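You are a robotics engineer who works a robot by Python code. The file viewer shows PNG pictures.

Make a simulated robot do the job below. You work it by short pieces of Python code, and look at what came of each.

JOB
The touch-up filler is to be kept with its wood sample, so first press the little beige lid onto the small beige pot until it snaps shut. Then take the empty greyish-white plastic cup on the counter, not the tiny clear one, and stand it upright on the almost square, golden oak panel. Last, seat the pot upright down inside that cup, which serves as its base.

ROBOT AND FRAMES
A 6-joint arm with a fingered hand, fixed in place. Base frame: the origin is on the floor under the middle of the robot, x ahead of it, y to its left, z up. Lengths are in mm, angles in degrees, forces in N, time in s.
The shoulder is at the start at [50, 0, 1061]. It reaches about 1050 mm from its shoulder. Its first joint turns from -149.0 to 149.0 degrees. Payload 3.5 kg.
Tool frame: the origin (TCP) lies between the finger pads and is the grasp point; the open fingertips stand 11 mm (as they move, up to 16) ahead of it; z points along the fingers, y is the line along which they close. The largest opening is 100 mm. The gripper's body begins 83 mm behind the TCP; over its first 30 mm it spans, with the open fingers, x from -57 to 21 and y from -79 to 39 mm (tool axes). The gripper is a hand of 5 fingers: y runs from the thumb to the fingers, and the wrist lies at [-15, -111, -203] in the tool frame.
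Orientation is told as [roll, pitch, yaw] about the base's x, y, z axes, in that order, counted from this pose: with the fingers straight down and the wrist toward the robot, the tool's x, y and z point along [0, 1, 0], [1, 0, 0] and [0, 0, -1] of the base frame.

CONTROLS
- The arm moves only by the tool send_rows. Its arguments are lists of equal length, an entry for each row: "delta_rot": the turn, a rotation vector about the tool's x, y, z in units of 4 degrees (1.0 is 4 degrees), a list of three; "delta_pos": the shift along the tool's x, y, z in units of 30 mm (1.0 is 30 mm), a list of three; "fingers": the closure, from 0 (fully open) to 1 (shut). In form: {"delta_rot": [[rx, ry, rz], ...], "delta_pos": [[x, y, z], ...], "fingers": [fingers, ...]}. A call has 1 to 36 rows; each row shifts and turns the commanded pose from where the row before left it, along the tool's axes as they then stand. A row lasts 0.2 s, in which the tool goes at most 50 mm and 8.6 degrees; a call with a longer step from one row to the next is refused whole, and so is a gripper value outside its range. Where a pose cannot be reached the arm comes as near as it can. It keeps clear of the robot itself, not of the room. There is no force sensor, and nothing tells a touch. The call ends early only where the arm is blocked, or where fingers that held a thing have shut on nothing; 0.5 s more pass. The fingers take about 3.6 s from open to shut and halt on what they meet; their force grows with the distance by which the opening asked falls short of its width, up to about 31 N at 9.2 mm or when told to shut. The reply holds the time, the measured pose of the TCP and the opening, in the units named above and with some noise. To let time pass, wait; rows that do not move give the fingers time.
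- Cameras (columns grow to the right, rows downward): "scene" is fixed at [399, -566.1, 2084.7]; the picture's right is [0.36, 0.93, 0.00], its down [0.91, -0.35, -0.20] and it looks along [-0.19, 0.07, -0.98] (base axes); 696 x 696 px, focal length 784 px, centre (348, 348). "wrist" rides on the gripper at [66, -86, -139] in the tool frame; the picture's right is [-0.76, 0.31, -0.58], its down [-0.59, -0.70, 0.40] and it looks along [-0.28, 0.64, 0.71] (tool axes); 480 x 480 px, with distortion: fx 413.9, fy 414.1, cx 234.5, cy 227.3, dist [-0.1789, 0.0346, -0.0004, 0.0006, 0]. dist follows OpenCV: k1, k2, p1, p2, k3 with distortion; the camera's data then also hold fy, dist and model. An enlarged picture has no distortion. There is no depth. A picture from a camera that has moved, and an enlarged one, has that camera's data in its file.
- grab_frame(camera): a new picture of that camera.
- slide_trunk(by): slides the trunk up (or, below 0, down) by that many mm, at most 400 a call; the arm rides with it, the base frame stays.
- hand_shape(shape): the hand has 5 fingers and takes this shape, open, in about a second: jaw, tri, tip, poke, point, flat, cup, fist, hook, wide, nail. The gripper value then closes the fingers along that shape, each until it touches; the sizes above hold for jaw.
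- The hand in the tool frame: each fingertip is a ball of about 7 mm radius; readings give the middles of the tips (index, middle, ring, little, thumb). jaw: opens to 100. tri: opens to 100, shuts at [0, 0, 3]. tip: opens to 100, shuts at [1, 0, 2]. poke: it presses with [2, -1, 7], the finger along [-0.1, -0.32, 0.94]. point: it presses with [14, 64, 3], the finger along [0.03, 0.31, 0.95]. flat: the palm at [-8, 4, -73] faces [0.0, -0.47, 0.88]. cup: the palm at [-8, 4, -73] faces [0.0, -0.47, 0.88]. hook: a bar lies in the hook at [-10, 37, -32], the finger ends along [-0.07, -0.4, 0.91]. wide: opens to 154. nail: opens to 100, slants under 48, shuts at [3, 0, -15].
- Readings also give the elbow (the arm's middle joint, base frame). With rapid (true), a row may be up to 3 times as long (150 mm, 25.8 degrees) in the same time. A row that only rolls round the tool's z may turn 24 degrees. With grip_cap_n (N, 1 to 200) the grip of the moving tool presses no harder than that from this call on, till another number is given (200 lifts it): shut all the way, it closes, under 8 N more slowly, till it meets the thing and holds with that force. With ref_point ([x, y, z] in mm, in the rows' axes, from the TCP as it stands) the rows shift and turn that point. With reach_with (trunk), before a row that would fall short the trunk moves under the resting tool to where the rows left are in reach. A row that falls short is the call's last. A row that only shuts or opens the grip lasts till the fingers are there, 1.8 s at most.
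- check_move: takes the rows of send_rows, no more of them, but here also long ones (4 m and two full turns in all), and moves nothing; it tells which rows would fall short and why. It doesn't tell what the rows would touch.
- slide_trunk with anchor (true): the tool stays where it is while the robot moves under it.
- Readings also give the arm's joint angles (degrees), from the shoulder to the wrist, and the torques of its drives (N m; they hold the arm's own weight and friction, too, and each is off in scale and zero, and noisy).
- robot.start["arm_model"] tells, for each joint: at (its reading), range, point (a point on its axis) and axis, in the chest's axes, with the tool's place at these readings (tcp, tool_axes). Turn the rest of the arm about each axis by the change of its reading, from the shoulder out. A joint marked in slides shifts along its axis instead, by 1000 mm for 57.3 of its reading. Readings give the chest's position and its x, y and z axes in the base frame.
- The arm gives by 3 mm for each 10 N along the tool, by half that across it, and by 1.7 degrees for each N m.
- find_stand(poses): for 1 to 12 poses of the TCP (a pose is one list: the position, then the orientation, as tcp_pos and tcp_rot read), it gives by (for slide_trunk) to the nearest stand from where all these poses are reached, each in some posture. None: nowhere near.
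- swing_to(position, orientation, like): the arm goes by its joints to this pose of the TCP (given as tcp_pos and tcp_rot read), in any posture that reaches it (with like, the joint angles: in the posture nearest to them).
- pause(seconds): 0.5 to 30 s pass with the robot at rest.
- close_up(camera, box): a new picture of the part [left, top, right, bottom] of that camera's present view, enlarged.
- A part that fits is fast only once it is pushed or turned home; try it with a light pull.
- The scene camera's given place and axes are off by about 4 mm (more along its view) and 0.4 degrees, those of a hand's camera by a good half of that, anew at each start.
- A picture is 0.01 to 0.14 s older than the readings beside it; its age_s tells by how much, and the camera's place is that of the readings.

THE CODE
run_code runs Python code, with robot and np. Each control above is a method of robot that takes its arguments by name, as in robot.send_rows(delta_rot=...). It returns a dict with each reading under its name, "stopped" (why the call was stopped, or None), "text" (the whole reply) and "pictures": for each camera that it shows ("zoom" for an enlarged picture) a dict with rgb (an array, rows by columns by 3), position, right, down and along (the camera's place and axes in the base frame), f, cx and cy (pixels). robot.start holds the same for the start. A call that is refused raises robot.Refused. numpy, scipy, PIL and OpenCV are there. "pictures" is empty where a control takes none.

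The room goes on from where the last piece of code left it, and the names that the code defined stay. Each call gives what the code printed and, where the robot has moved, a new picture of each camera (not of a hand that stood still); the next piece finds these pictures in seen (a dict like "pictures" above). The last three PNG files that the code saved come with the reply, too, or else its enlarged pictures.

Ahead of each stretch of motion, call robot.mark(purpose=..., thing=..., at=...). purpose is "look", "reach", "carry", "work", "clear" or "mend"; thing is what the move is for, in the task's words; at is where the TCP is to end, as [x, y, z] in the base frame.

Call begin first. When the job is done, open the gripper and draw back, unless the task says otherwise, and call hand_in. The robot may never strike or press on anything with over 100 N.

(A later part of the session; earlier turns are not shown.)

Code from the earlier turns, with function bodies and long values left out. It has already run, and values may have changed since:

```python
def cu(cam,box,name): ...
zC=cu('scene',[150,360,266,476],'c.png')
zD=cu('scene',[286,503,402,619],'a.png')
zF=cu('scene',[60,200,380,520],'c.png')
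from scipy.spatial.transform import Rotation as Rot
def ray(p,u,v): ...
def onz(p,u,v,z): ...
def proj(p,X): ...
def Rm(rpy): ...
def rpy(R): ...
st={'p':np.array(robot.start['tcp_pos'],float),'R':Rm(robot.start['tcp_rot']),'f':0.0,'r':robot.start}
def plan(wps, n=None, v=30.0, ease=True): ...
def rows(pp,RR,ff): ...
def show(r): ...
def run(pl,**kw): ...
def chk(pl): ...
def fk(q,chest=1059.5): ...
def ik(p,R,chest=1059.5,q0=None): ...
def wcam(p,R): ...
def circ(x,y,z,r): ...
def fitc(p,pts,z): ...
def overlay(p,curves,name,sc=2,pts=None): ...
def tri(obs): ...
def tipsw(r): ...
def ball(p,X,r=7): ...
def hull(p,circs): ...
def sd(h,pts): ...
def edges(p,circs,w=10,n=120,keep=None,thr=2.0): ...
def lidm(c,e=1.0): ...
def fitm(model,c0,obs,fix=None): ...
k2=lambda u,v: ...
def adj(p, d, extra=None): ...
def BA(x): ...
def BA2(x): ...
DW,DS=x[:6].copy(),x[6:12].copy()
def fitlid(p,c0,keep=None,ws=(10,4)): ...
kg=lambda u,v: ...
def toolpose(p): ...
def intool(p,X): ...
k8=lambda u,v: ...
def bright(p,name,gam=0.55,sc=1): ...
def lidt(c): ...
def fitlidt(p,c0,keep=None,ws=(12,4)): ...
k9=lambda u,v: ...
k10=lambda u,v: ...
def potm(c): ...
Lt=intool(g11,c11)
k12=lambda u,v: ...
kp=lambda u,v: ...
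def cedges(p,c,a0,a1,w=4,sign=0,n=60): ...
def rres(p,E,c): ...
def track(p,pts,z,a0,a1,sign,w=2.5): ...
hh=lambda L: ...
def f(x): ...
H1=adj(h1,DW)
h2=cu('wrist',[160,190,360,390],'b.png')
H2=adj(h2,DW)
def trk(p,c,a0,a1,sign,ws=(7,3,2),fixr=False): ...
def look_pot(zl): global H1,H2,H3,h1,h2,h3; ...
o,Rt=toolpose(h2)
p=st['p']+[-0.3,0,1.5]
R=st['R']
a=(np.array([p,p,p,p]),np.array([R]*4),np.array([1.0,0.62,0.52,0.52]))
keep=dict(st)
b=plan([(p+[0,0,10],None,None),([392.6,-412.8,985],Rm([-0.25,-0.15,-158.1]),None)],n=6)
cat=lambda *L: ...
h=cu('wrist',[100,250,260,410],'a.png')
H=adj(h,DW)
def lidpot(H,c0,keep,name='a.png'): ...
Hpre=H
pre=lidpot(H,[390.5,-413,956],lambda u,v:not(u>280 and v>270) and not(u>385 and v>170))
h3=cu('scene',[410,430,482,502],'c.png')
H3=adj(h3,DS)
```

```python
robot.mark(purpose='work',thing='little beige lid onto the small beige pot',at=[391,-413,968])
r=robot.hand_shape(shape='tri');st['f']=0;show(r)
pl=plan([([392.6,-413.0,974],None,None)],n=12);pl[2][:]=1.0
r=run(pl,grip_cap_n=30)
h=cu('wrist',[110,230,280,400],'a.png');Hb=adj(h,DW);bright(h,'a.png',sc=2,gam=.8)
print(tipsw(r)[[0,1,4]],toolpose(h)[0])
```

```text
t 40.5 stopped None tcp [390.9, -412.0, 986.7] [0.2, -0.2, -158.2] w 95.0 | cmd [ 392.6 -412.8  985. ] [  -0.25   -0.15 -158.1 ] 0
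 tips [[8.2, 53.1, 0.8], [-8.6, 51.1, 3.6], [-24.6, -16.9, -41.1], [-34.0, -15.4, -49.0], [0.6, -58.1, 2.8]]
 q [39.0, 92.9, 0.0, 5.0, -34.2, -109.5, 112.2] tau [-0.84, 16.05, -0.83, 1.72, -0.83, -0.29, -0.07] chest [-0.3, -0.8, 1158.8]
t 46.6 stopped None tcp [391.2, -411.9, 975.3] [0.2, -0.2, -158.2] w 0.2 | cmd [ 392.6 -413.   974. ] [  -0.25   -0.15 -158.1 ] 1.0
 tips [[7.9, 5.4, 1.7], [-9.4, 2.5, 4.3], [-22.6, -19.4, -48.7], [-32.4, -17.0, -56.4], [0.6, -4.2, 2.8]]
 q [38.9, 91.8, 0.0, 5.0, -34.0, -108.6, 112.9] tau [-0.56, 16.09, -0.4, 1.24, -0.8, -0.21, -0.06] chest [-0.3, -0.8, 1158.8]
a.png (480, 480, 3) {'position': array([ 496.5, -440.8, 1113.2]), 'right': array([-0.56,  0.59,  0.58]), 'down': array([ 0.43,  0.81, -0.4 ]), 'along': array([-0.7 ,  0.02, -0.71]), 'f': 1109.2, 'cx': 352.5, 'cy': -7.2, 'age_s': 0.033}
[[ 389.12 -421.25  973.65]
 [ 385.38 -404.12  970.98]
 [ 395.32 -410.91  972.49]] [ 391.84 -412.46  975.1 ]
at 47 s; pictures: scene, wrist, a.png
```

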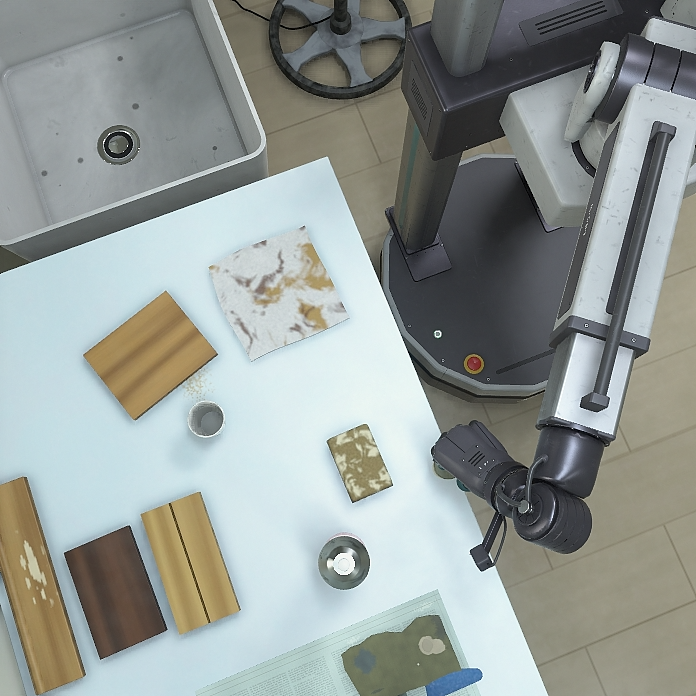

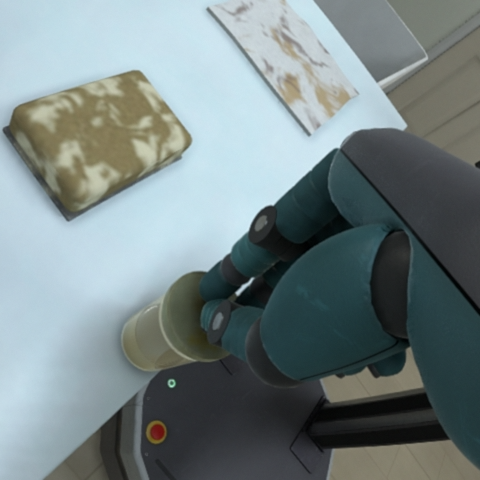

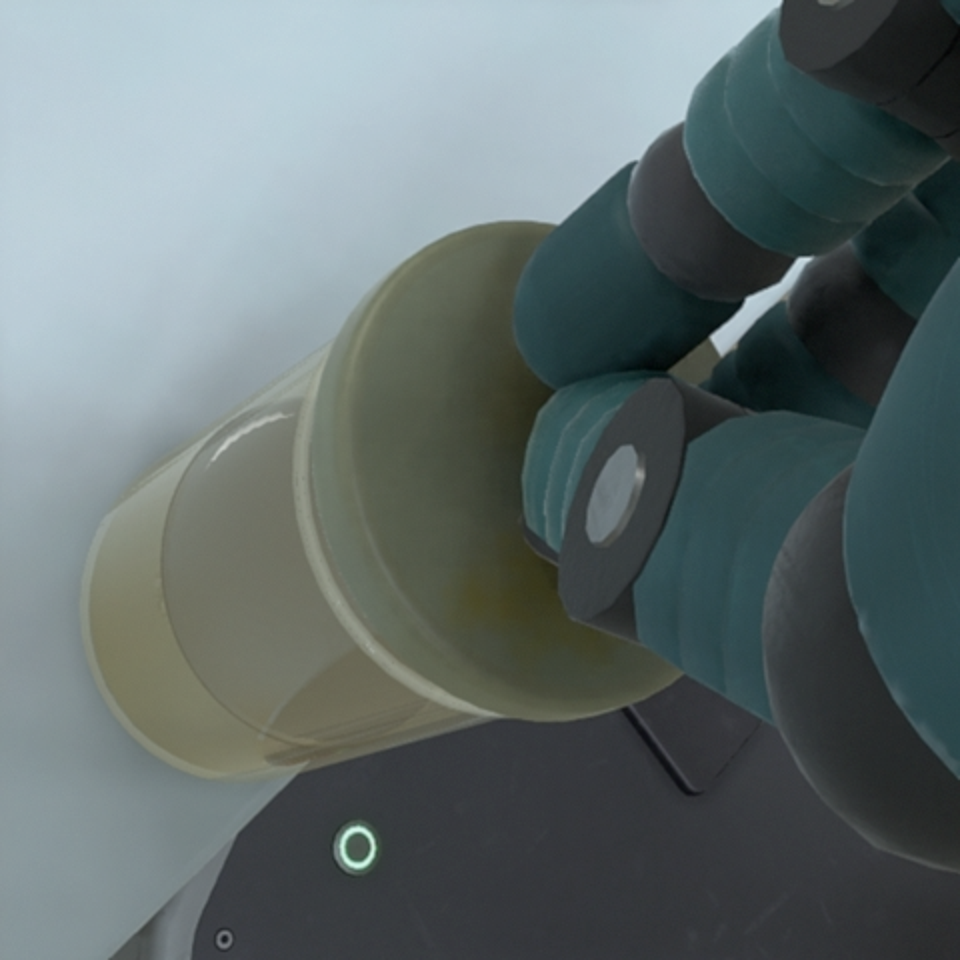

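```python
R=st['R'];xy=[393.6,-417.0]
P=np.array([[393.2,-415.3,973],[*xy,971],[*xy,969],[*xy,967],[*xy,965],[*xy,963],[*xy,961],[*xy,961]])
r=run((P,np.array([R]*len(P)),np.ones(len(P))))
h=cu('wrist',[110,230,280,400],'a.png');Hc=adj(h,DW);bright(h,'a.png',sc=2,gam=.8)
print(tipsw(r)[[0,1,4]],toolpose(h)[0])
```

```text
t 48.3 stopped None tcp [392.2, -415.6, 970.0] [0.2, -0.3, -157.9] w 0.2 | cmd [ 393.6 -417.   961. ] [  -0.25   -0.15 -158.1 ] 1.0
 tips [[7.4, 4.7, 1.2], [-9.8, -0.6, 1.7], [-22.9, -19.6, -54.8], [-32.7, -17.0, -62.4], [-0.2, 0.0, 1.5]]
 q [39.2, 91.2, 0.0, 5.2, -34.0, -107.8, 113.1] tau [0.54, 4.67, -0.63, -1.44, 1.01, 0.08, -0.22] chest [-1.6, 0.5, 1160.4]
a.png (480, 480, 3) {'position': array([ 496.2, -444.4, 1108.7]), 'right': array([-0.57,  0.59,  0.57]), 'down': array([ 0.43,  0.81, -0.4 ]), 'along': array([-0.7 ,  0.02, -0.71]), 'f': 1109.2, 'cx': 352.5, 'cy': -7.2, 'age_s': 0.036}
[[ 390.63 -424.23  968.85]
 [ 389.06 -406.3   968.26]
 [ 392.12 -415.42  968.5 ]] [ 391.88 -416.47  970.26]
at 48 s; pictures: scene, wrist, a.png
```

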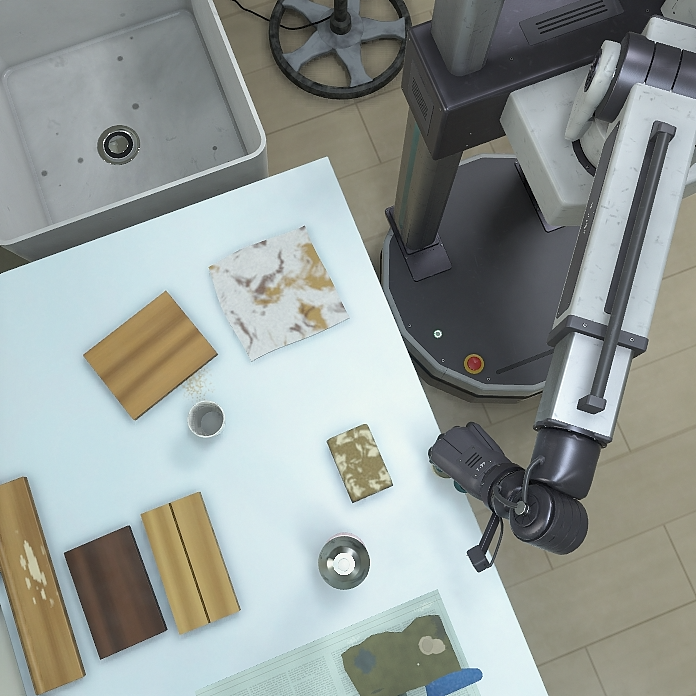

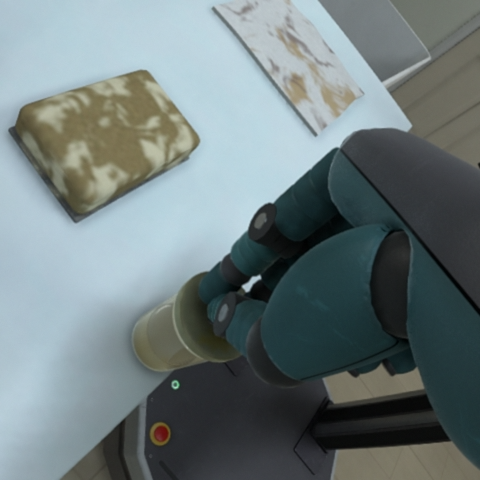

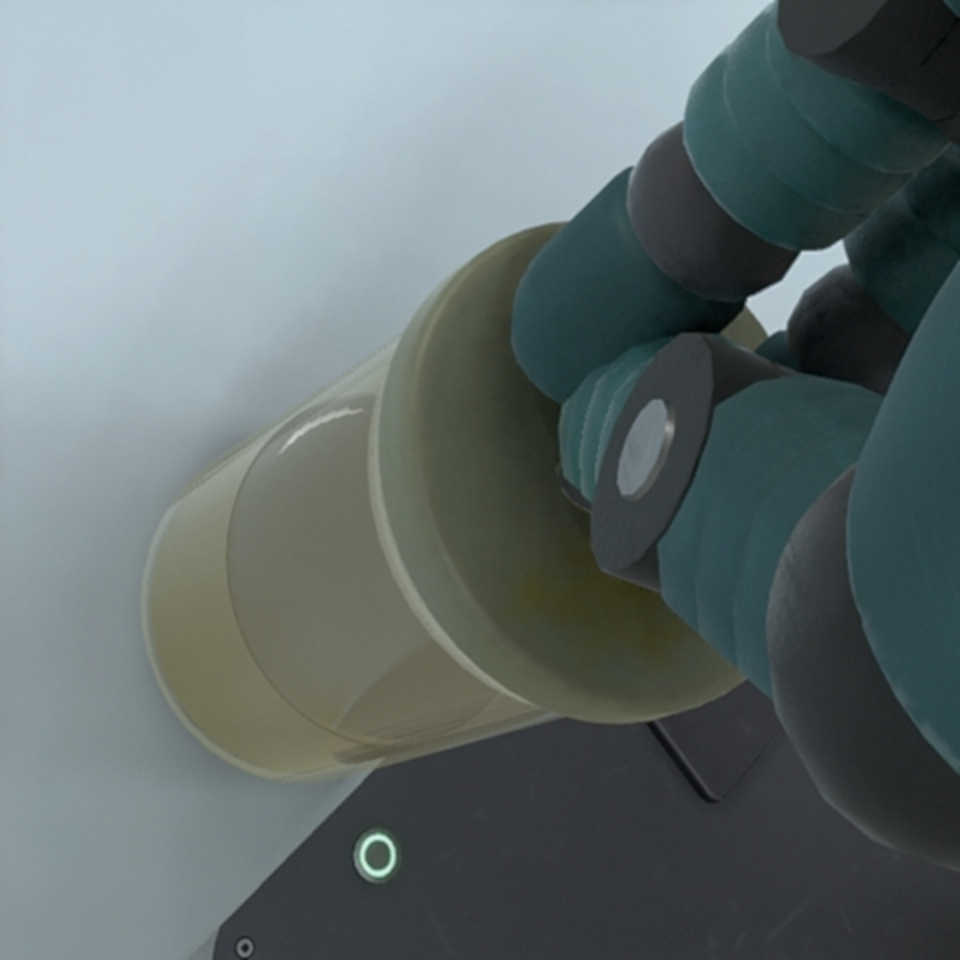

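```python
P=np.array([[*xy,959],[*xy,957],[*xy,957]])
r=run((P,np.array([R]*len(P)),np.ones(len(P))))
h=cu('wrist',[110,230,280,400],'a.png');Hd=adj(h,DW);bright(h,'a.png',sc=2,gam=.8)
print(tipsw(r)[[0,1,4]],toolpose(h)[0])
def lidz(H,c0=(391,-413)):
    cl=trk(H,[*c0,918,16.75],-110,40,[0,0,1],fixr=True,ws=(10,4,2))
    cb=trk(H,[cl[0]+1.2,cl[1]-.2,951,18.5],-35,25,[-1,-1,0],fixr=True,ws=(4,2,2))
    ce=trk(H,[cl[0]+.1,cl[1]-.1,955,20.3],-35,25,[1,1,0],fixr=True,ws=(5,2,2))
    d=np.array(H['position'])-ce[:3];u=d[:2]/np.linalg.norm(d[:2]);k=d[2]/np.linalg.norm(d[:2])
    zl=955-(ce[:2]-cl[:2])@u*k;zb=951-(cb[:2]-cl[:2])@u*k
    print('  lid edge z %.2f bead z %.2f gap %.2f'%(zl,zb,zl-zb))
for H_ in (Hpre,Hb,Hc,Hd): lidz(H_)
```

```text
t 49.2 stopped None tcp [392.2, -415.3, 969.7] [0.1, 0.0, -158.0] w 0.2 | cmd [ 393.6 -417.   957. ] [  -0.25   -0.15 -158.1 ] 1.0
 tips [[7.4, 4.7, 1.2], [-9.8, -0.6, 1.7], [-22.9, -19.6, -54.8], [-32.7, -17.0, -62.4], [0.1, 0.1, 0.3]]
 q [39.3, 91.2, 0.0, 5.2, -33.7, -107.8, 112.9] tau [0.25, -0.97, -0.58, -1.73, 2.17, 0.42, -0.27] chest [-2.1, 0.9, 1160.4]
a.png (480, 480, 3) {'position': array([ 495.4, -443.4, 1107.2]), 'right': array([-0.57,  0.59,  0.57]), 'down': array([ 0.43,  0.81, -0.4 ]), 'along': array([-0.7 ,  0.02, -0.72]), 'f': 1109.2, 'cx': 352.5, 'cy': -7.2, 'age_s': 0.038}
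[[ 390.62 -423.92  968.51]
 [ 389.09 -405.99  967.98]
 [ 392.14 -415.43  969.4 ]] [ 391.79 -414.79  968.36]
[ 391.09 -412.88  918.     16.75] 58 0.008
[ 392.19 -413.12  951.     18.5 ] 60 0.001
[ 391.   -413.42  955.     20.3 ] 60 0.089
  lid edge z 954.92 bead z 949.26 gap 5.65
[ 390.85 -413.54  918.     16.75] 59 0.024
[ 392.01 -413.78  951.     18.5 ] 60 0.021
[ 390.97 -414.05  955.     20.3 ] 60 0.102
  lid edge z 954.65 bead z 949.30 gap 5.35
[ 389.4  -412.86  918.     16.75] 36 0.12
[ 390.06 -412.38  951.     18.5 ] 34 0.128
[ 388.54 -414.68  955.     20.3 ] 60 0.014
  lid edge z 955.44 bead z 950.32 gap 5.13
[ 389.76 -411.99  918.     16.75] 29 0.146
[ 390.07 -413.02  951.     18.5 ] 60 0.046
[ 389.32 -413.33  955.     20.3 ] 60 0.019
  lid edge z 955.05 bead z 950.19 gap 4.86
at 49 s; pictures: scene, wrist, a.png
```

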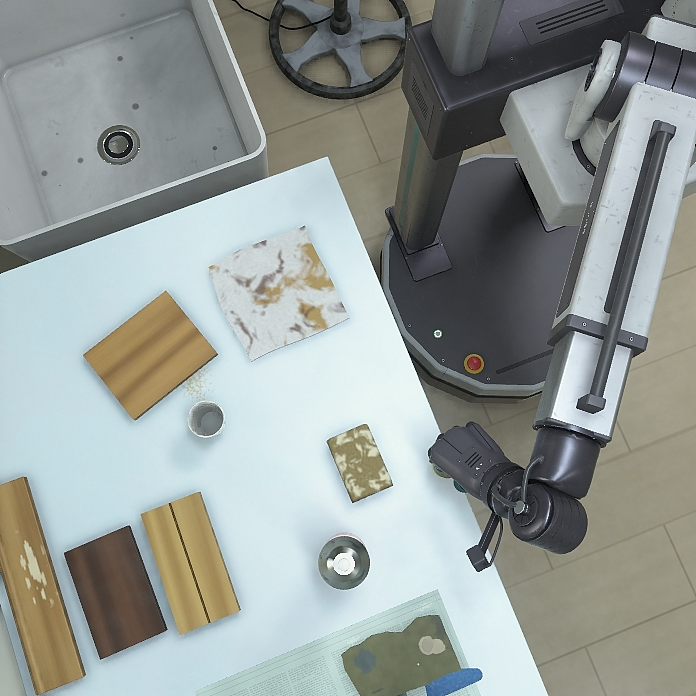

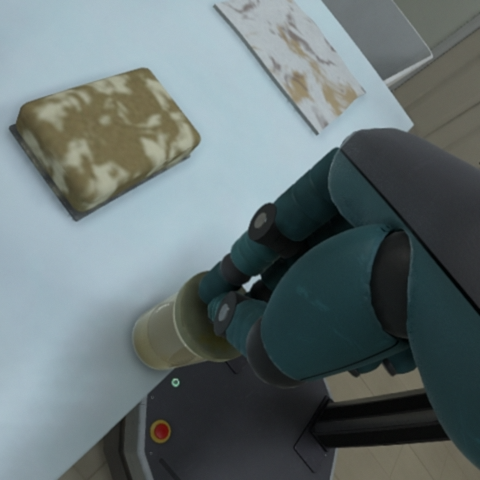

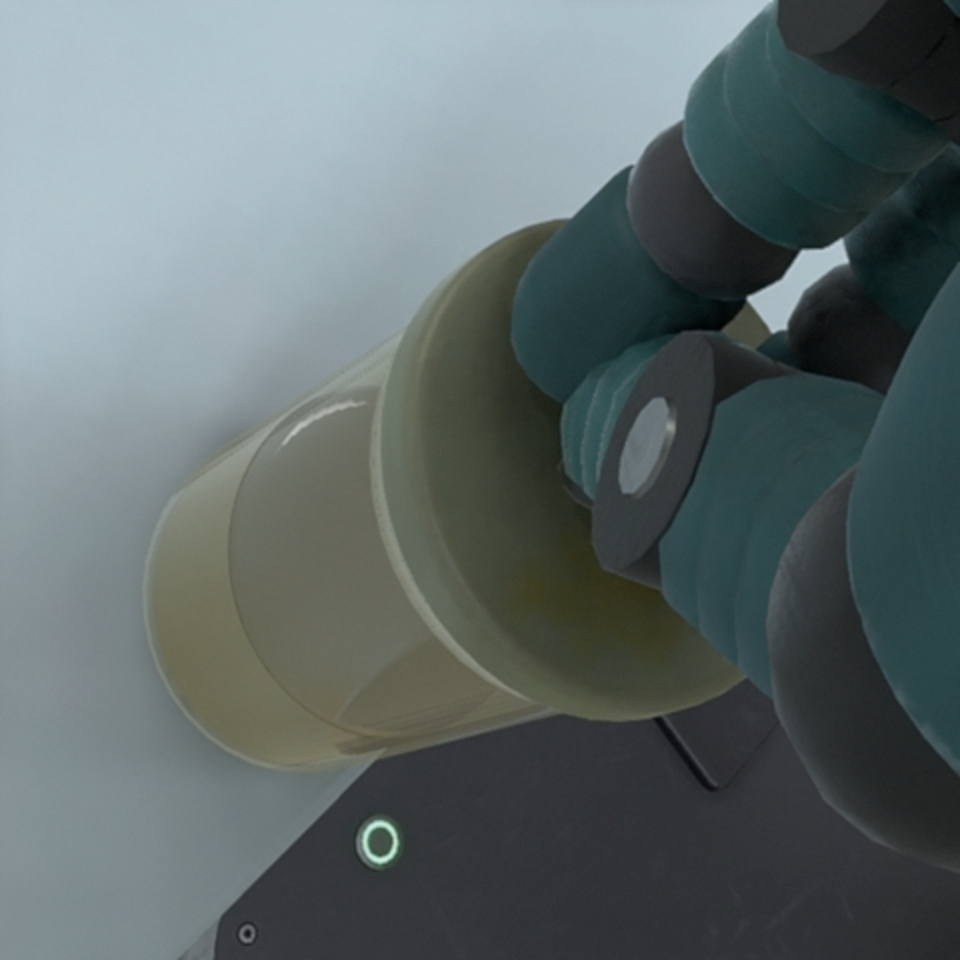

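```python
P=np.array([[*xy,961],[*xy,966],[*xy,971],[393.4,-416.2,974],[393,-414.8,975],[392.6,-413.6,975],[392.6,-413.6,975]])
r=run((P,np.array([R]*len(P)),np.array([1,1,1,1,0.44,0.44,0.44])))
h=cu('wrist',[110,230,280,400],'a.png');He=adj(h,DW);bright(h,'a.png',sc=2,gam=.8)
print(toolpose(h)[0]);lidz(He)
h3=cu('scene',[410,430,482,502],'c.png');H3=adj(h3,DS);trk(H3,[392.3,-413.3,958,20.2],-100,-10,0,fixr=True,ws=(6,2))
```

```text
t 51.1 stopped None tcp [393.0, -412.2, 974.0] [-0.1, 0.1, -158.0] w 56.7 | cmd [ 392.6 -413.6  975. ] [  -0.25   -0.15 -158.1 ] 0.44
 tips [[8.9, 34.4, 3.6], [-9.1, 35.4, 2.6], [-23.2, -16.9, -41.3], [-32.5, -15.8, -49.1], [0.6, -36.4, 3.5]]
 q [39.1, 91.9, 0.0, 5.0, -33.6, -108.6, 112.7] tau [-0.89, 15.68, -0.39, 1.19, -0.86, -0.28, -0.03] chest [-1.2, 0.4, 1158.5]
a.png (480, 480, 3) {'position': array([ 495.3, -442.1, 1113.2]), 'right': array([-0.57,  0.59,  0.58]), 'down': array([ 0.43,  0.81, -0.4 ]), 'along': array([-0.7 ,  0.03, -0.71]), 'f': 1109.2, 'cx': 352.5, 'cy': -7.2, 'age_s': 0.026}
[ 391.56 -412.9   974.58]
[ 389.38 -412.27  918.     16.75] 37 0.113
[ 390.01 -412.71  951.     18.5 ] 41 0.109
[ 388.87 -414.1   955.     20.3 ] 60 0.008
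  lid edge z 955.02 bead z 949.98 gap 5.04
c.png (696, 696, 3) {'position': array([ 399. , -566.1, 2084.7]), 'right': array([0.36, 0.93, 0.  ]), 'down': array([ 0.91, -0.35, -0.2 ]), 'along': array([-0.19,  0.07, -0.98]), 'f': 7578.5, 'cx': -599.3, 'cy': -792.7, 'age_s': 0.047}
[ 392.22 -413.16  958.     20.2 ] 48 0.12
at 51 s; pictures: scene, wrist, a.png, c.png
```

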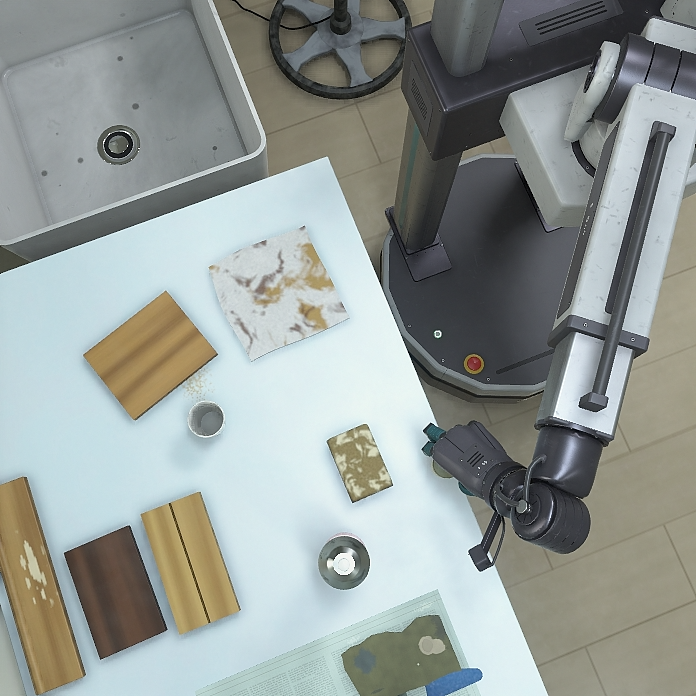

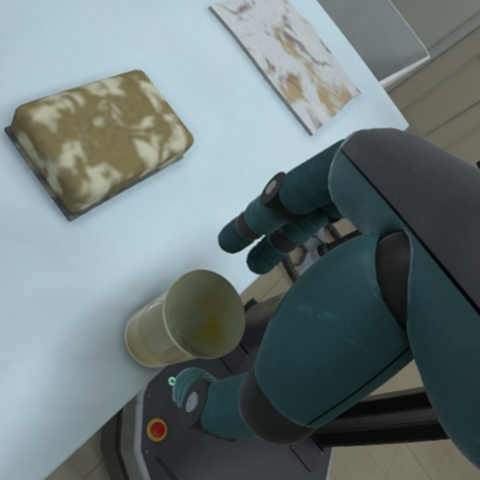

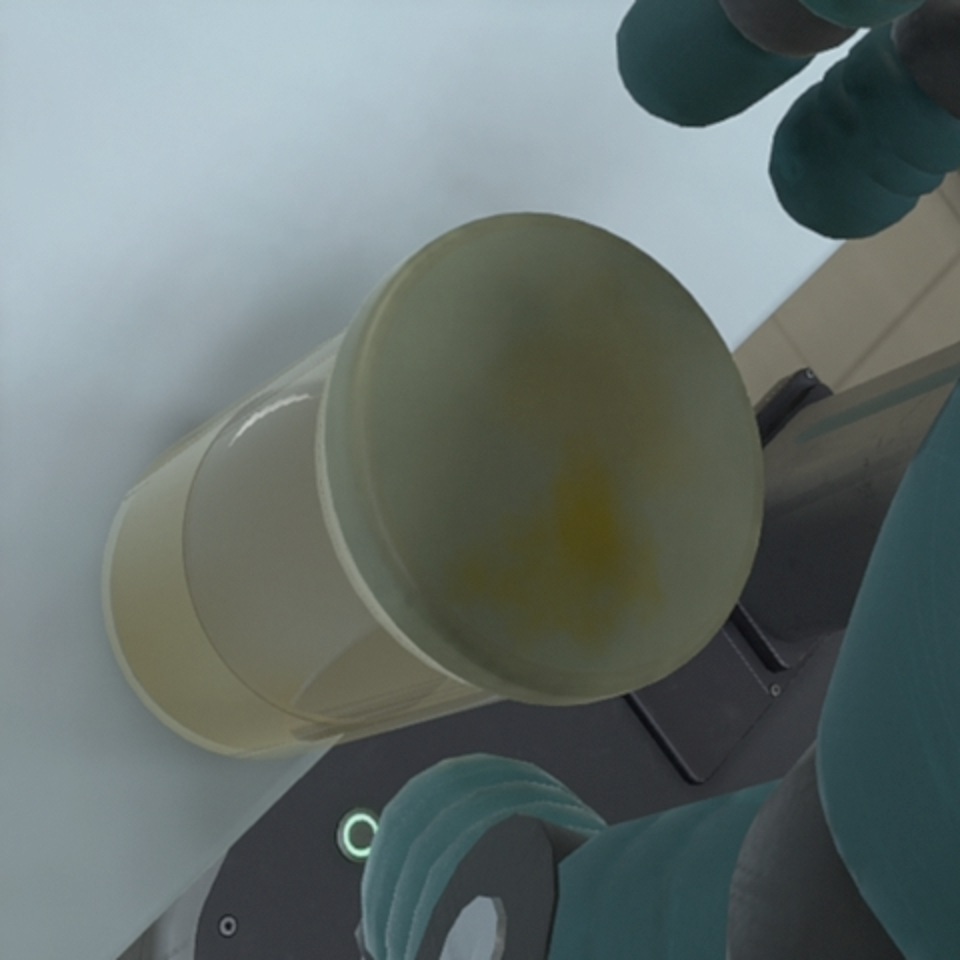

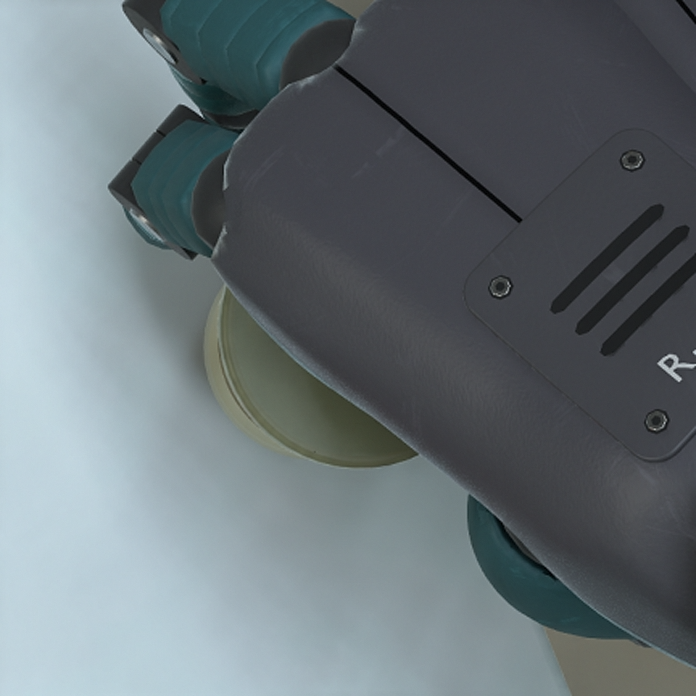

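```python
ce,e,n=fitlidt(He,[389,-414.1,954.5],keep=lambda u,v:not(u<250 and v>165),ws=(8,4,2));print(ce,e,n,intool(h,ce))
cz,e,n=fitlid(He,ce,keep=lambda u,v:not(u<250 and v>165),ws=(3,2));print(cz,e,intool(h,cz))
lt=intool(h,cz);o,Rt=toolpose(h)
d=Rt@(lt+[0.4,0,0]-np.array([0,0.6,3.4+2.4]));print(d)
assert np.abs(d[:2]).max()<4 and -18<d[2]<-12
robot.mark(purpose='work',thing='little beige lid (light pull to check the snap)',at=[float(x) for x in (o+d+[0,0,5]).round(1)])
pg=st['p']+d
a=plan([(st['p']+[d[0],d[1],d[2]/2],None,None),(pg,None,0.5)],n=4)
b=(np.array([pg,pg,pg+[0,0,2],pg+[0,0,5.5]]),np.array([R]*4),np.ones(4))
r=run(cat(a,b),grip_cap_n=8)
h=cu('wrist',[110,220,280,390],'a.png');Hf=adj(h,DW);bright(h,'a.png',sc=2,gam=.8)
print(toolpose(h)[0])
```

```text
[ 388.27 -413.79  953.91   -0.58   -0.62] 0.037465002585641484 111 [-0.37  3.45 20.66]
[ 388.27 -413.8   953.78   20.42    5.14] 0.03988866109939914 [-0.36  3.46 20.79]
[ -2.6   -1.06 -15.  ]
t 54.8 stopped None tcp [388.9, -415.2, 964.8] [-0.1, 0.1, -158.0] w 34.7 | cmd [ 390.   -414.66  965.5 ] [  -0.25   -0.15 -158.1 ] 1.0
 tips [[9.3, 23.8, 4.0], [-9.0, 22.7, 4.1], [-22.6, -20.3, -52.9], [-31.4, -17.4, -60.8], [0.0, -28.0, 2.9]]
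 q [39.4, 90.9, 0.0, 4.9, -33.5, -107.6, 113.0] tau [-1.0, 15.71, -0.38, 0.44, -0.86, -0.21, 0.0] chest [-1.2, 0.4, 1158.5]
a.png (480, 480, 3) {'position': array([ 492.6, -443.2, 1103.9]), 'right': array([-0.57,  0.59,  0.58]), 'down': array([ 0.43,  0.81, -0.4 ]), 'along': array([-0.7 ,  0.03, -0.71]), 'f': 1116.0, 'cx': 352.8, 'cy': 19.9, 'age_s': 0.034}
[ 388.62 -414.05  965.45]
at 55 s; pictures: scene, wrist, a.png
```

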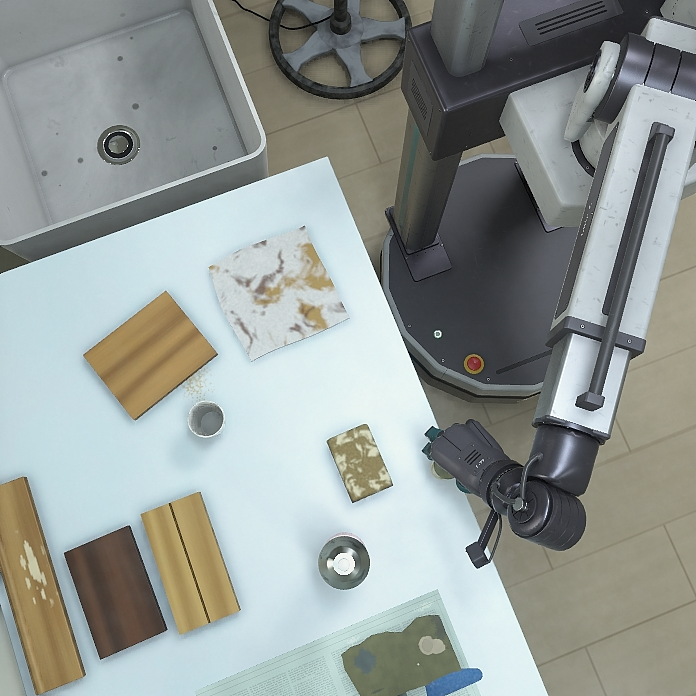

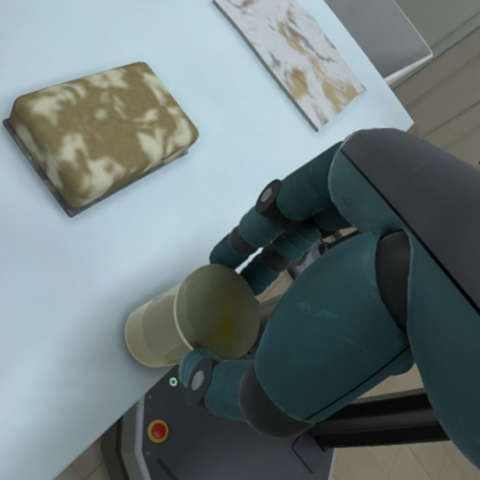

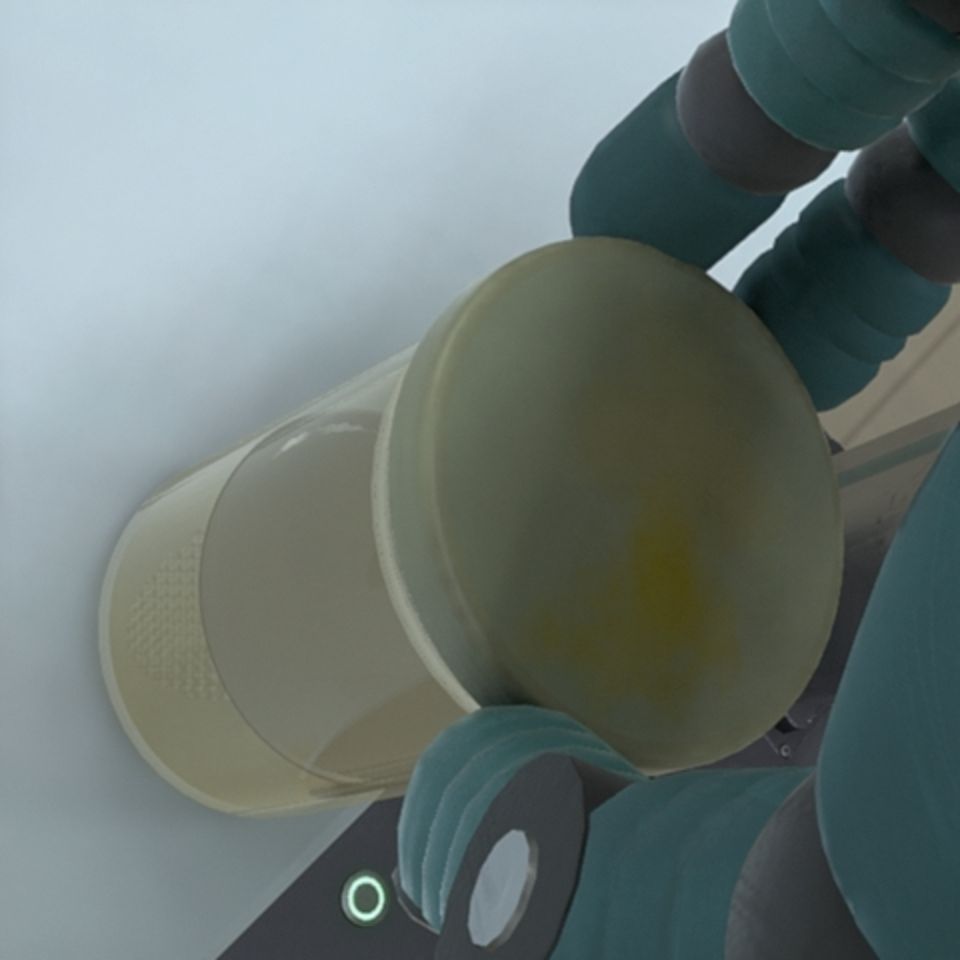

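```python
kf=lambda u,v:not(u<250 and v>175) and not(v>340 and u<335) and not(u>365 and v<210) and not(285<u<355 and v<140)
a=onz(Hf,318,252,965)
cf,e,n=fitlidt(Hf,[a[0],a[1],960,0,-4],keep=kf,ws=(10,5,2,2));print(cf,e,n,intool(h,cf))
def potpose(c):
    M=Rot.from_rotvec(np.radians([c[3],c[4],0])).as_matrix()
    return [np.array(c[:3])+k@M.T for k in (circ(0,0,-53.3,17.2),circ(0,0,-4.6,18.7))]
overlay(Hf,lidt(cf)[::5]+potpose(cf),'a.png');overlay(He,lidt(ce)[::5]+potpose(ce),'b.png')
h3=cu('scene',[410,430,482,502],'c.png')
```

```text
[ 390.17 -414.62  960.41   -3.35   -1.84] 0.04078992860040534 68 [ 1.12 -1.21  5.04]
c.png (696, 696, 3) {'position': array([ 399. , -566.1, 2084.7]), 'right': array([0.36, 0.93, 0.  ]), 'down': array([ 0.91, -0.35, -0.2 ]), 'along': array([-0.19,  0.07, -0.98]), 'f': 7578.5, 'cx': -599.3, 'cy': -792.7, 'age_s': 0.022}
at 55 s; pictures: a.png, b.png, c.png
```

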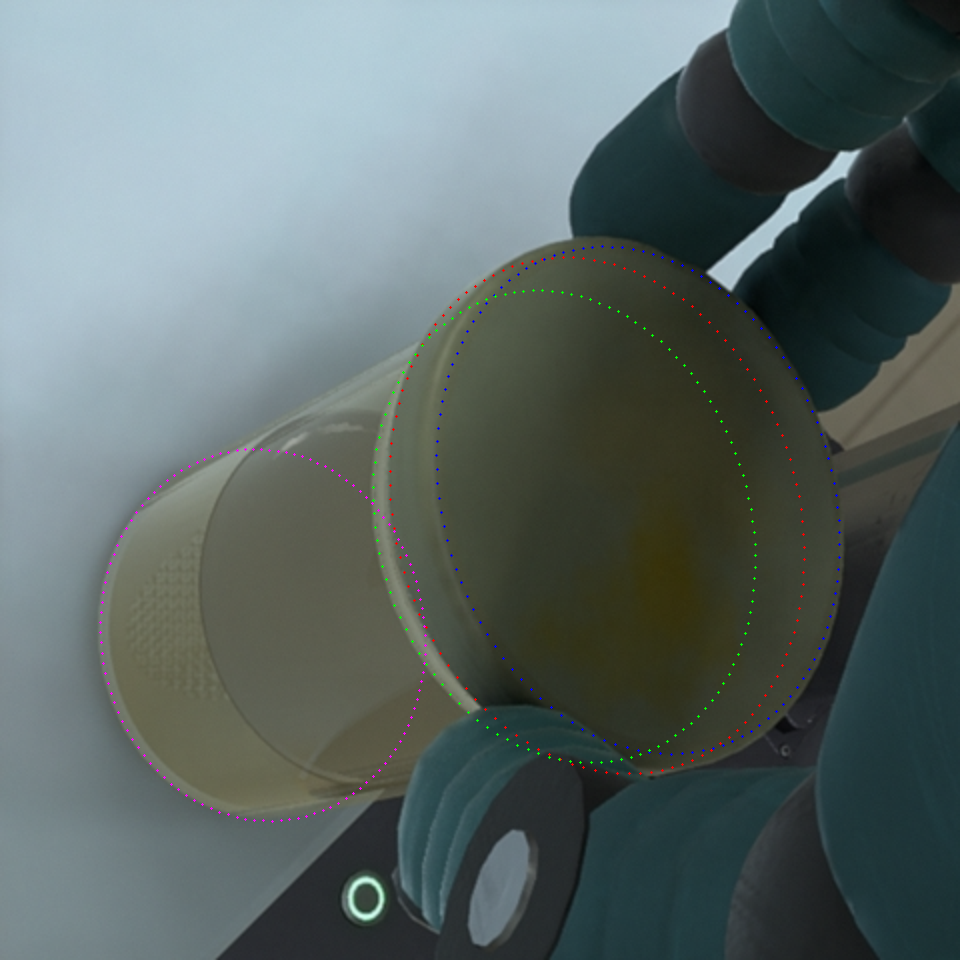

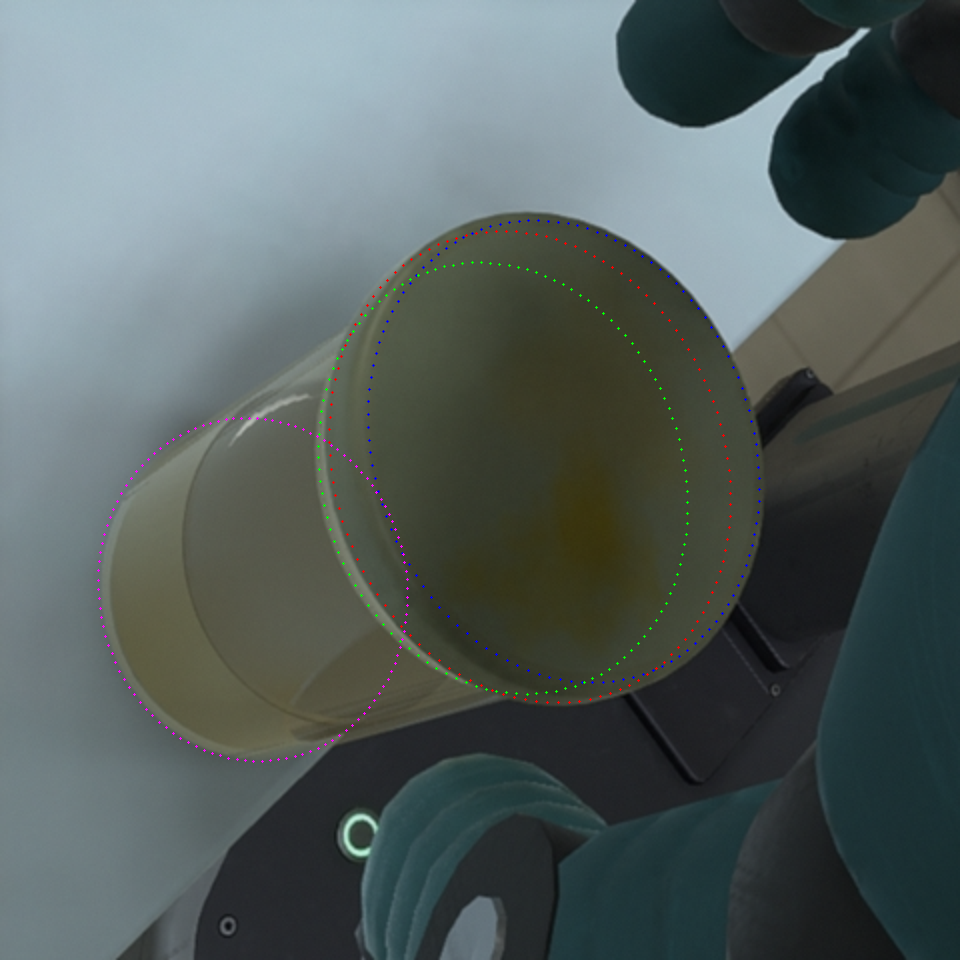

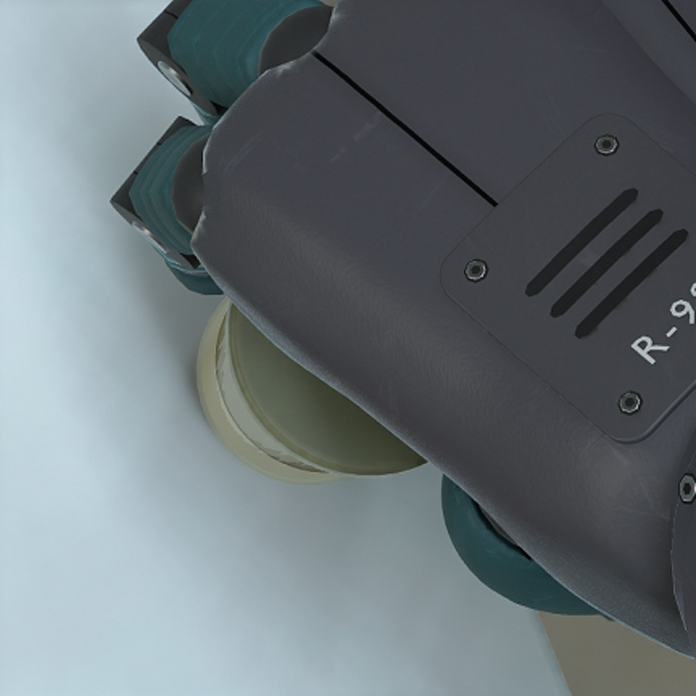

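```python
ZC=adj(zC,DS);ZF=adj(zF,DS)
cb_=fitc(ZC,[(307,380),(379,308),(328,329),(330,431),(425,323)],901.5);print('cup bottom',cb_)
for z in (955,960,965): print(z,fitc(ZC,[(226,354),(338,242),(451,354),(338,465)],z))
pan=np.array([onz(ZF,u,v,912) for u,v in [(231,197),(340,333),(161,478),(50,338)]]);print(pan,pan.mean(0))
print('can',onz(adj(zD,DS),348,365,1085))
robot.mark(purpose='carry',thing='small beige pot (set back after the pull check)',at=[389,-421,959])
p=st['p']+[0,-6,-6.0]
a=(np.array([st['p']+[0,-3,-1],st['p']+[0,-6,-3.5],p,p]),np.array([R]*4),np.ones(4))
r=run(a)
robot.mark(purpose='clear',thing='small beige pot',at=[388,-422,990])
a=(np.array([p,p+[0,0,4],p+[0,0,14],p+[-1,-1,28]]),np.array([R]*4),np.full(4,0.42))
r=run(a)
pl=plan([([300,-490,1010],Rm([-.2,-.2,-140]),0.35),([238,-610,1010],Rm([-.2,-.2,-115]),0.3),([cb_[0],cb_[1]+4,1000],Rm([-.2,-.2,-100]),0.3)],v=32)
chk(pl)
```

```text
cup bottom [ 205.47 -713.79   17.85    0.2 ]
955 [ 205.22 -714.1    27.1     0.08]
960 [ 206.08 -713.46   26.98    0.08]
965 [ 206.94 -712.81   26.86    0.08]
[[ -14.05 -713.48  912.  ]
 [ 107.75 -672.94  912.  ]
 [ 160.22 -821.89  912.  ]
 [  38.15 -864.67  912.  ]] [  73.02 -768.24  912.  ]
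can [ 458.64 -596.4  1085.  ]
t 55.7 stopped None tcp [389.2, -420.6, 960.5] [-0.1, 0.1, -158.1] w 34.7 | cmd [ 390.   -420.66  959.5 ] [  -0.25   -0.15 -158.1 ] 1.0
 tips [[9.3, 23.8, 4.0], [-9.0, 22.7, 4.1], [-22.4, -19.1, -54.5], [-31.8, -17.3, -61.9], [0.0, -28.0, 2.9]]
 q [39.9, 90.4, 0.0, 5.1, -33.6, -106.9, 112.9] tau [-1.26, 15.77, -0.42, -0.38, -0.71, -0.34, -0.09] chest [-1.3, 0.4, 1158.6]
t 58.0 stopped None tcp [388.4, -422.5, 987.5] [-0.1, 0.1, -158.0] w 56.8 | cmd [ 389.   -421.66  987.5 ] [  -0.25   -0.15 -158.1 ] 0.42
 tips [[8.9, 36.1, 4.4], [-7.8, 35.9, 4.4], [-22.6, -17.2, -41.0], [-32.9, -16.7, -49.8], [-0.4, -36.9, 3.2]]
 q [40.0, 93.2, 0.0, 5.2, -34.1, -109.1, 111.1] tau [-1.14, 15.67, -0.68, 1.92, -0.89, -0.21, -0.02] chest [-1.3, 0.4, 1158.5]
every row is in reach
fingertips at the last pose, as now bent (base frame): [[208.0, -747.0, 997.0], [191.0, -744.0, 997.0], [185.0, -689.0, 1042.0], [175.0, -688.0, 1050.0], [211.0, -673.0, 998.0]]
at 58 s; pictures: scene, wrist
```

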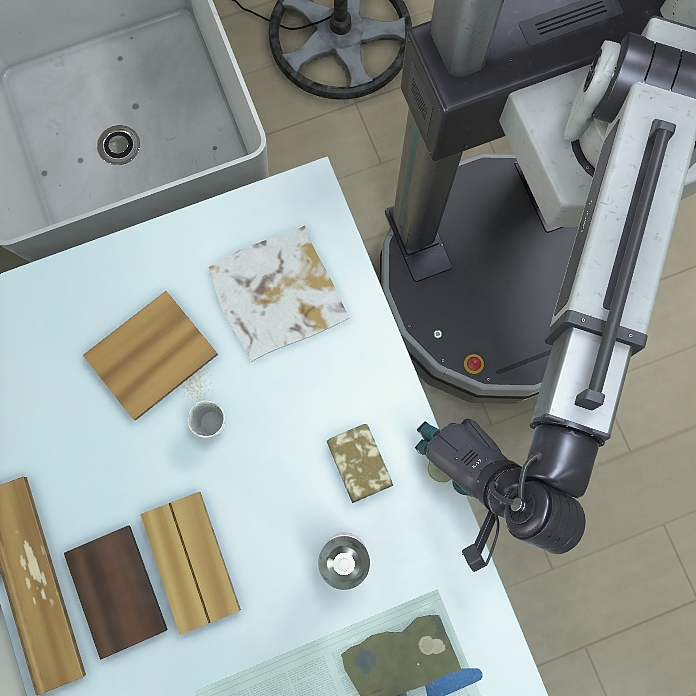

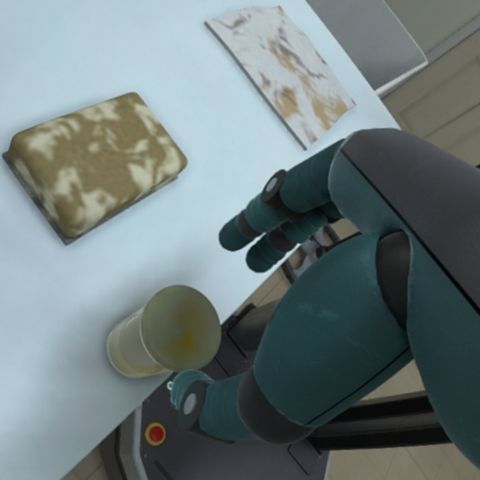

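```python
h=robot.close_up(camera='wrist',box=[95,245,255,405])['pictures']['zoom'];Hg=adj(h,DW)
a=onz(adj(seen['wrist'],DW),182,328,959)
cpot,e,n=fitlidt(Hg,[a[0],a[1],954],keep=lambda u,v:not(u<240 and v>175) and not(v>335),ws=(10,4,2));print('pot lid',cpot,e,n,intool(h,cpot),toolpose(h)[0])
robot.mark(purpose='reach',thing='empty greyish-white plastic cup',at=[205.5,-714,950])
pl=plan([([300,-490,1008],Rm([-.2,-.2,-140]),0.35),([238,-605,1008],Rm([-.2,-.2,-115]),0.28),([cb_[0]+2,cb_[1]+14,995],Rm([-.2,-.2,-100]),0.25)],v=32)
r=run(pl)
h=cu('wrist',[100,200,300,400],'a.png');K1=adj(h,DW);k1=h;bright(h,'a.png',sc=2,gam=.9)
hs=cu('scene',[402,430,474,502],'c.png');HS=adj(hs,DS)
```

```text
pot lid [ 388.59 -423.27  952.5     0.11   -3.67] 0.04757535049687237 89 [ 1.68 -1.35 35.37] [ 386.67 -422.25  987.87]
t 62.1 stopped None tcp [205.9, -699.8, 994.8] [0.0, -0.2, -99.9] w 73.8 | cmd [ 207.47 -699.79  995.  ] [  -0.2   -0.2 -100. ] 0.25
 tips [[9.4, 43.4, 2.5], [-7.9, 44.5, 4.0], [-22.6, -17.2, -41.0], [-32.9, -16.7, -49.8], [0.1, -46.3, 2.7]]
 q [74.4, 93.5, 0.0, 7.4, -17.6, -60.2, 29.6] tau [-1.04, 18.84, -0.58, 2.05, -0.42, 0.76, -0.03] chest [-2.0, -0.8, 1159.4]
a.png (480, 480, 3) {'position': array([ 285.6, -625.7, 1132.7]), 'right': array([-0.8 , -0.17,  0.58]), 'down': array([-0.46,  0.79, -0.4 ]), 'along': array([-0.39, -0.59, -0.71]), 'f': 945.1, 'cx': 324.7, 'cy': 63.5, 'age_s': 0.016}
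c.png (696, 696, 3) {'position': array([ 399. , -566.1, 2084.7]), 'right': array([0.36, 0.93, 0.  ]), 'down': array([ 0.91, -0.35, -0.2 ]), 'along': array([-0.19,  0.07, -0.98]), 'f': 7578.5, 'cx': -522.0, 'cy': -792.7, 'age_s': 0.038}
at 62 s; pictures: scene, wrist, a.png, c.png
```

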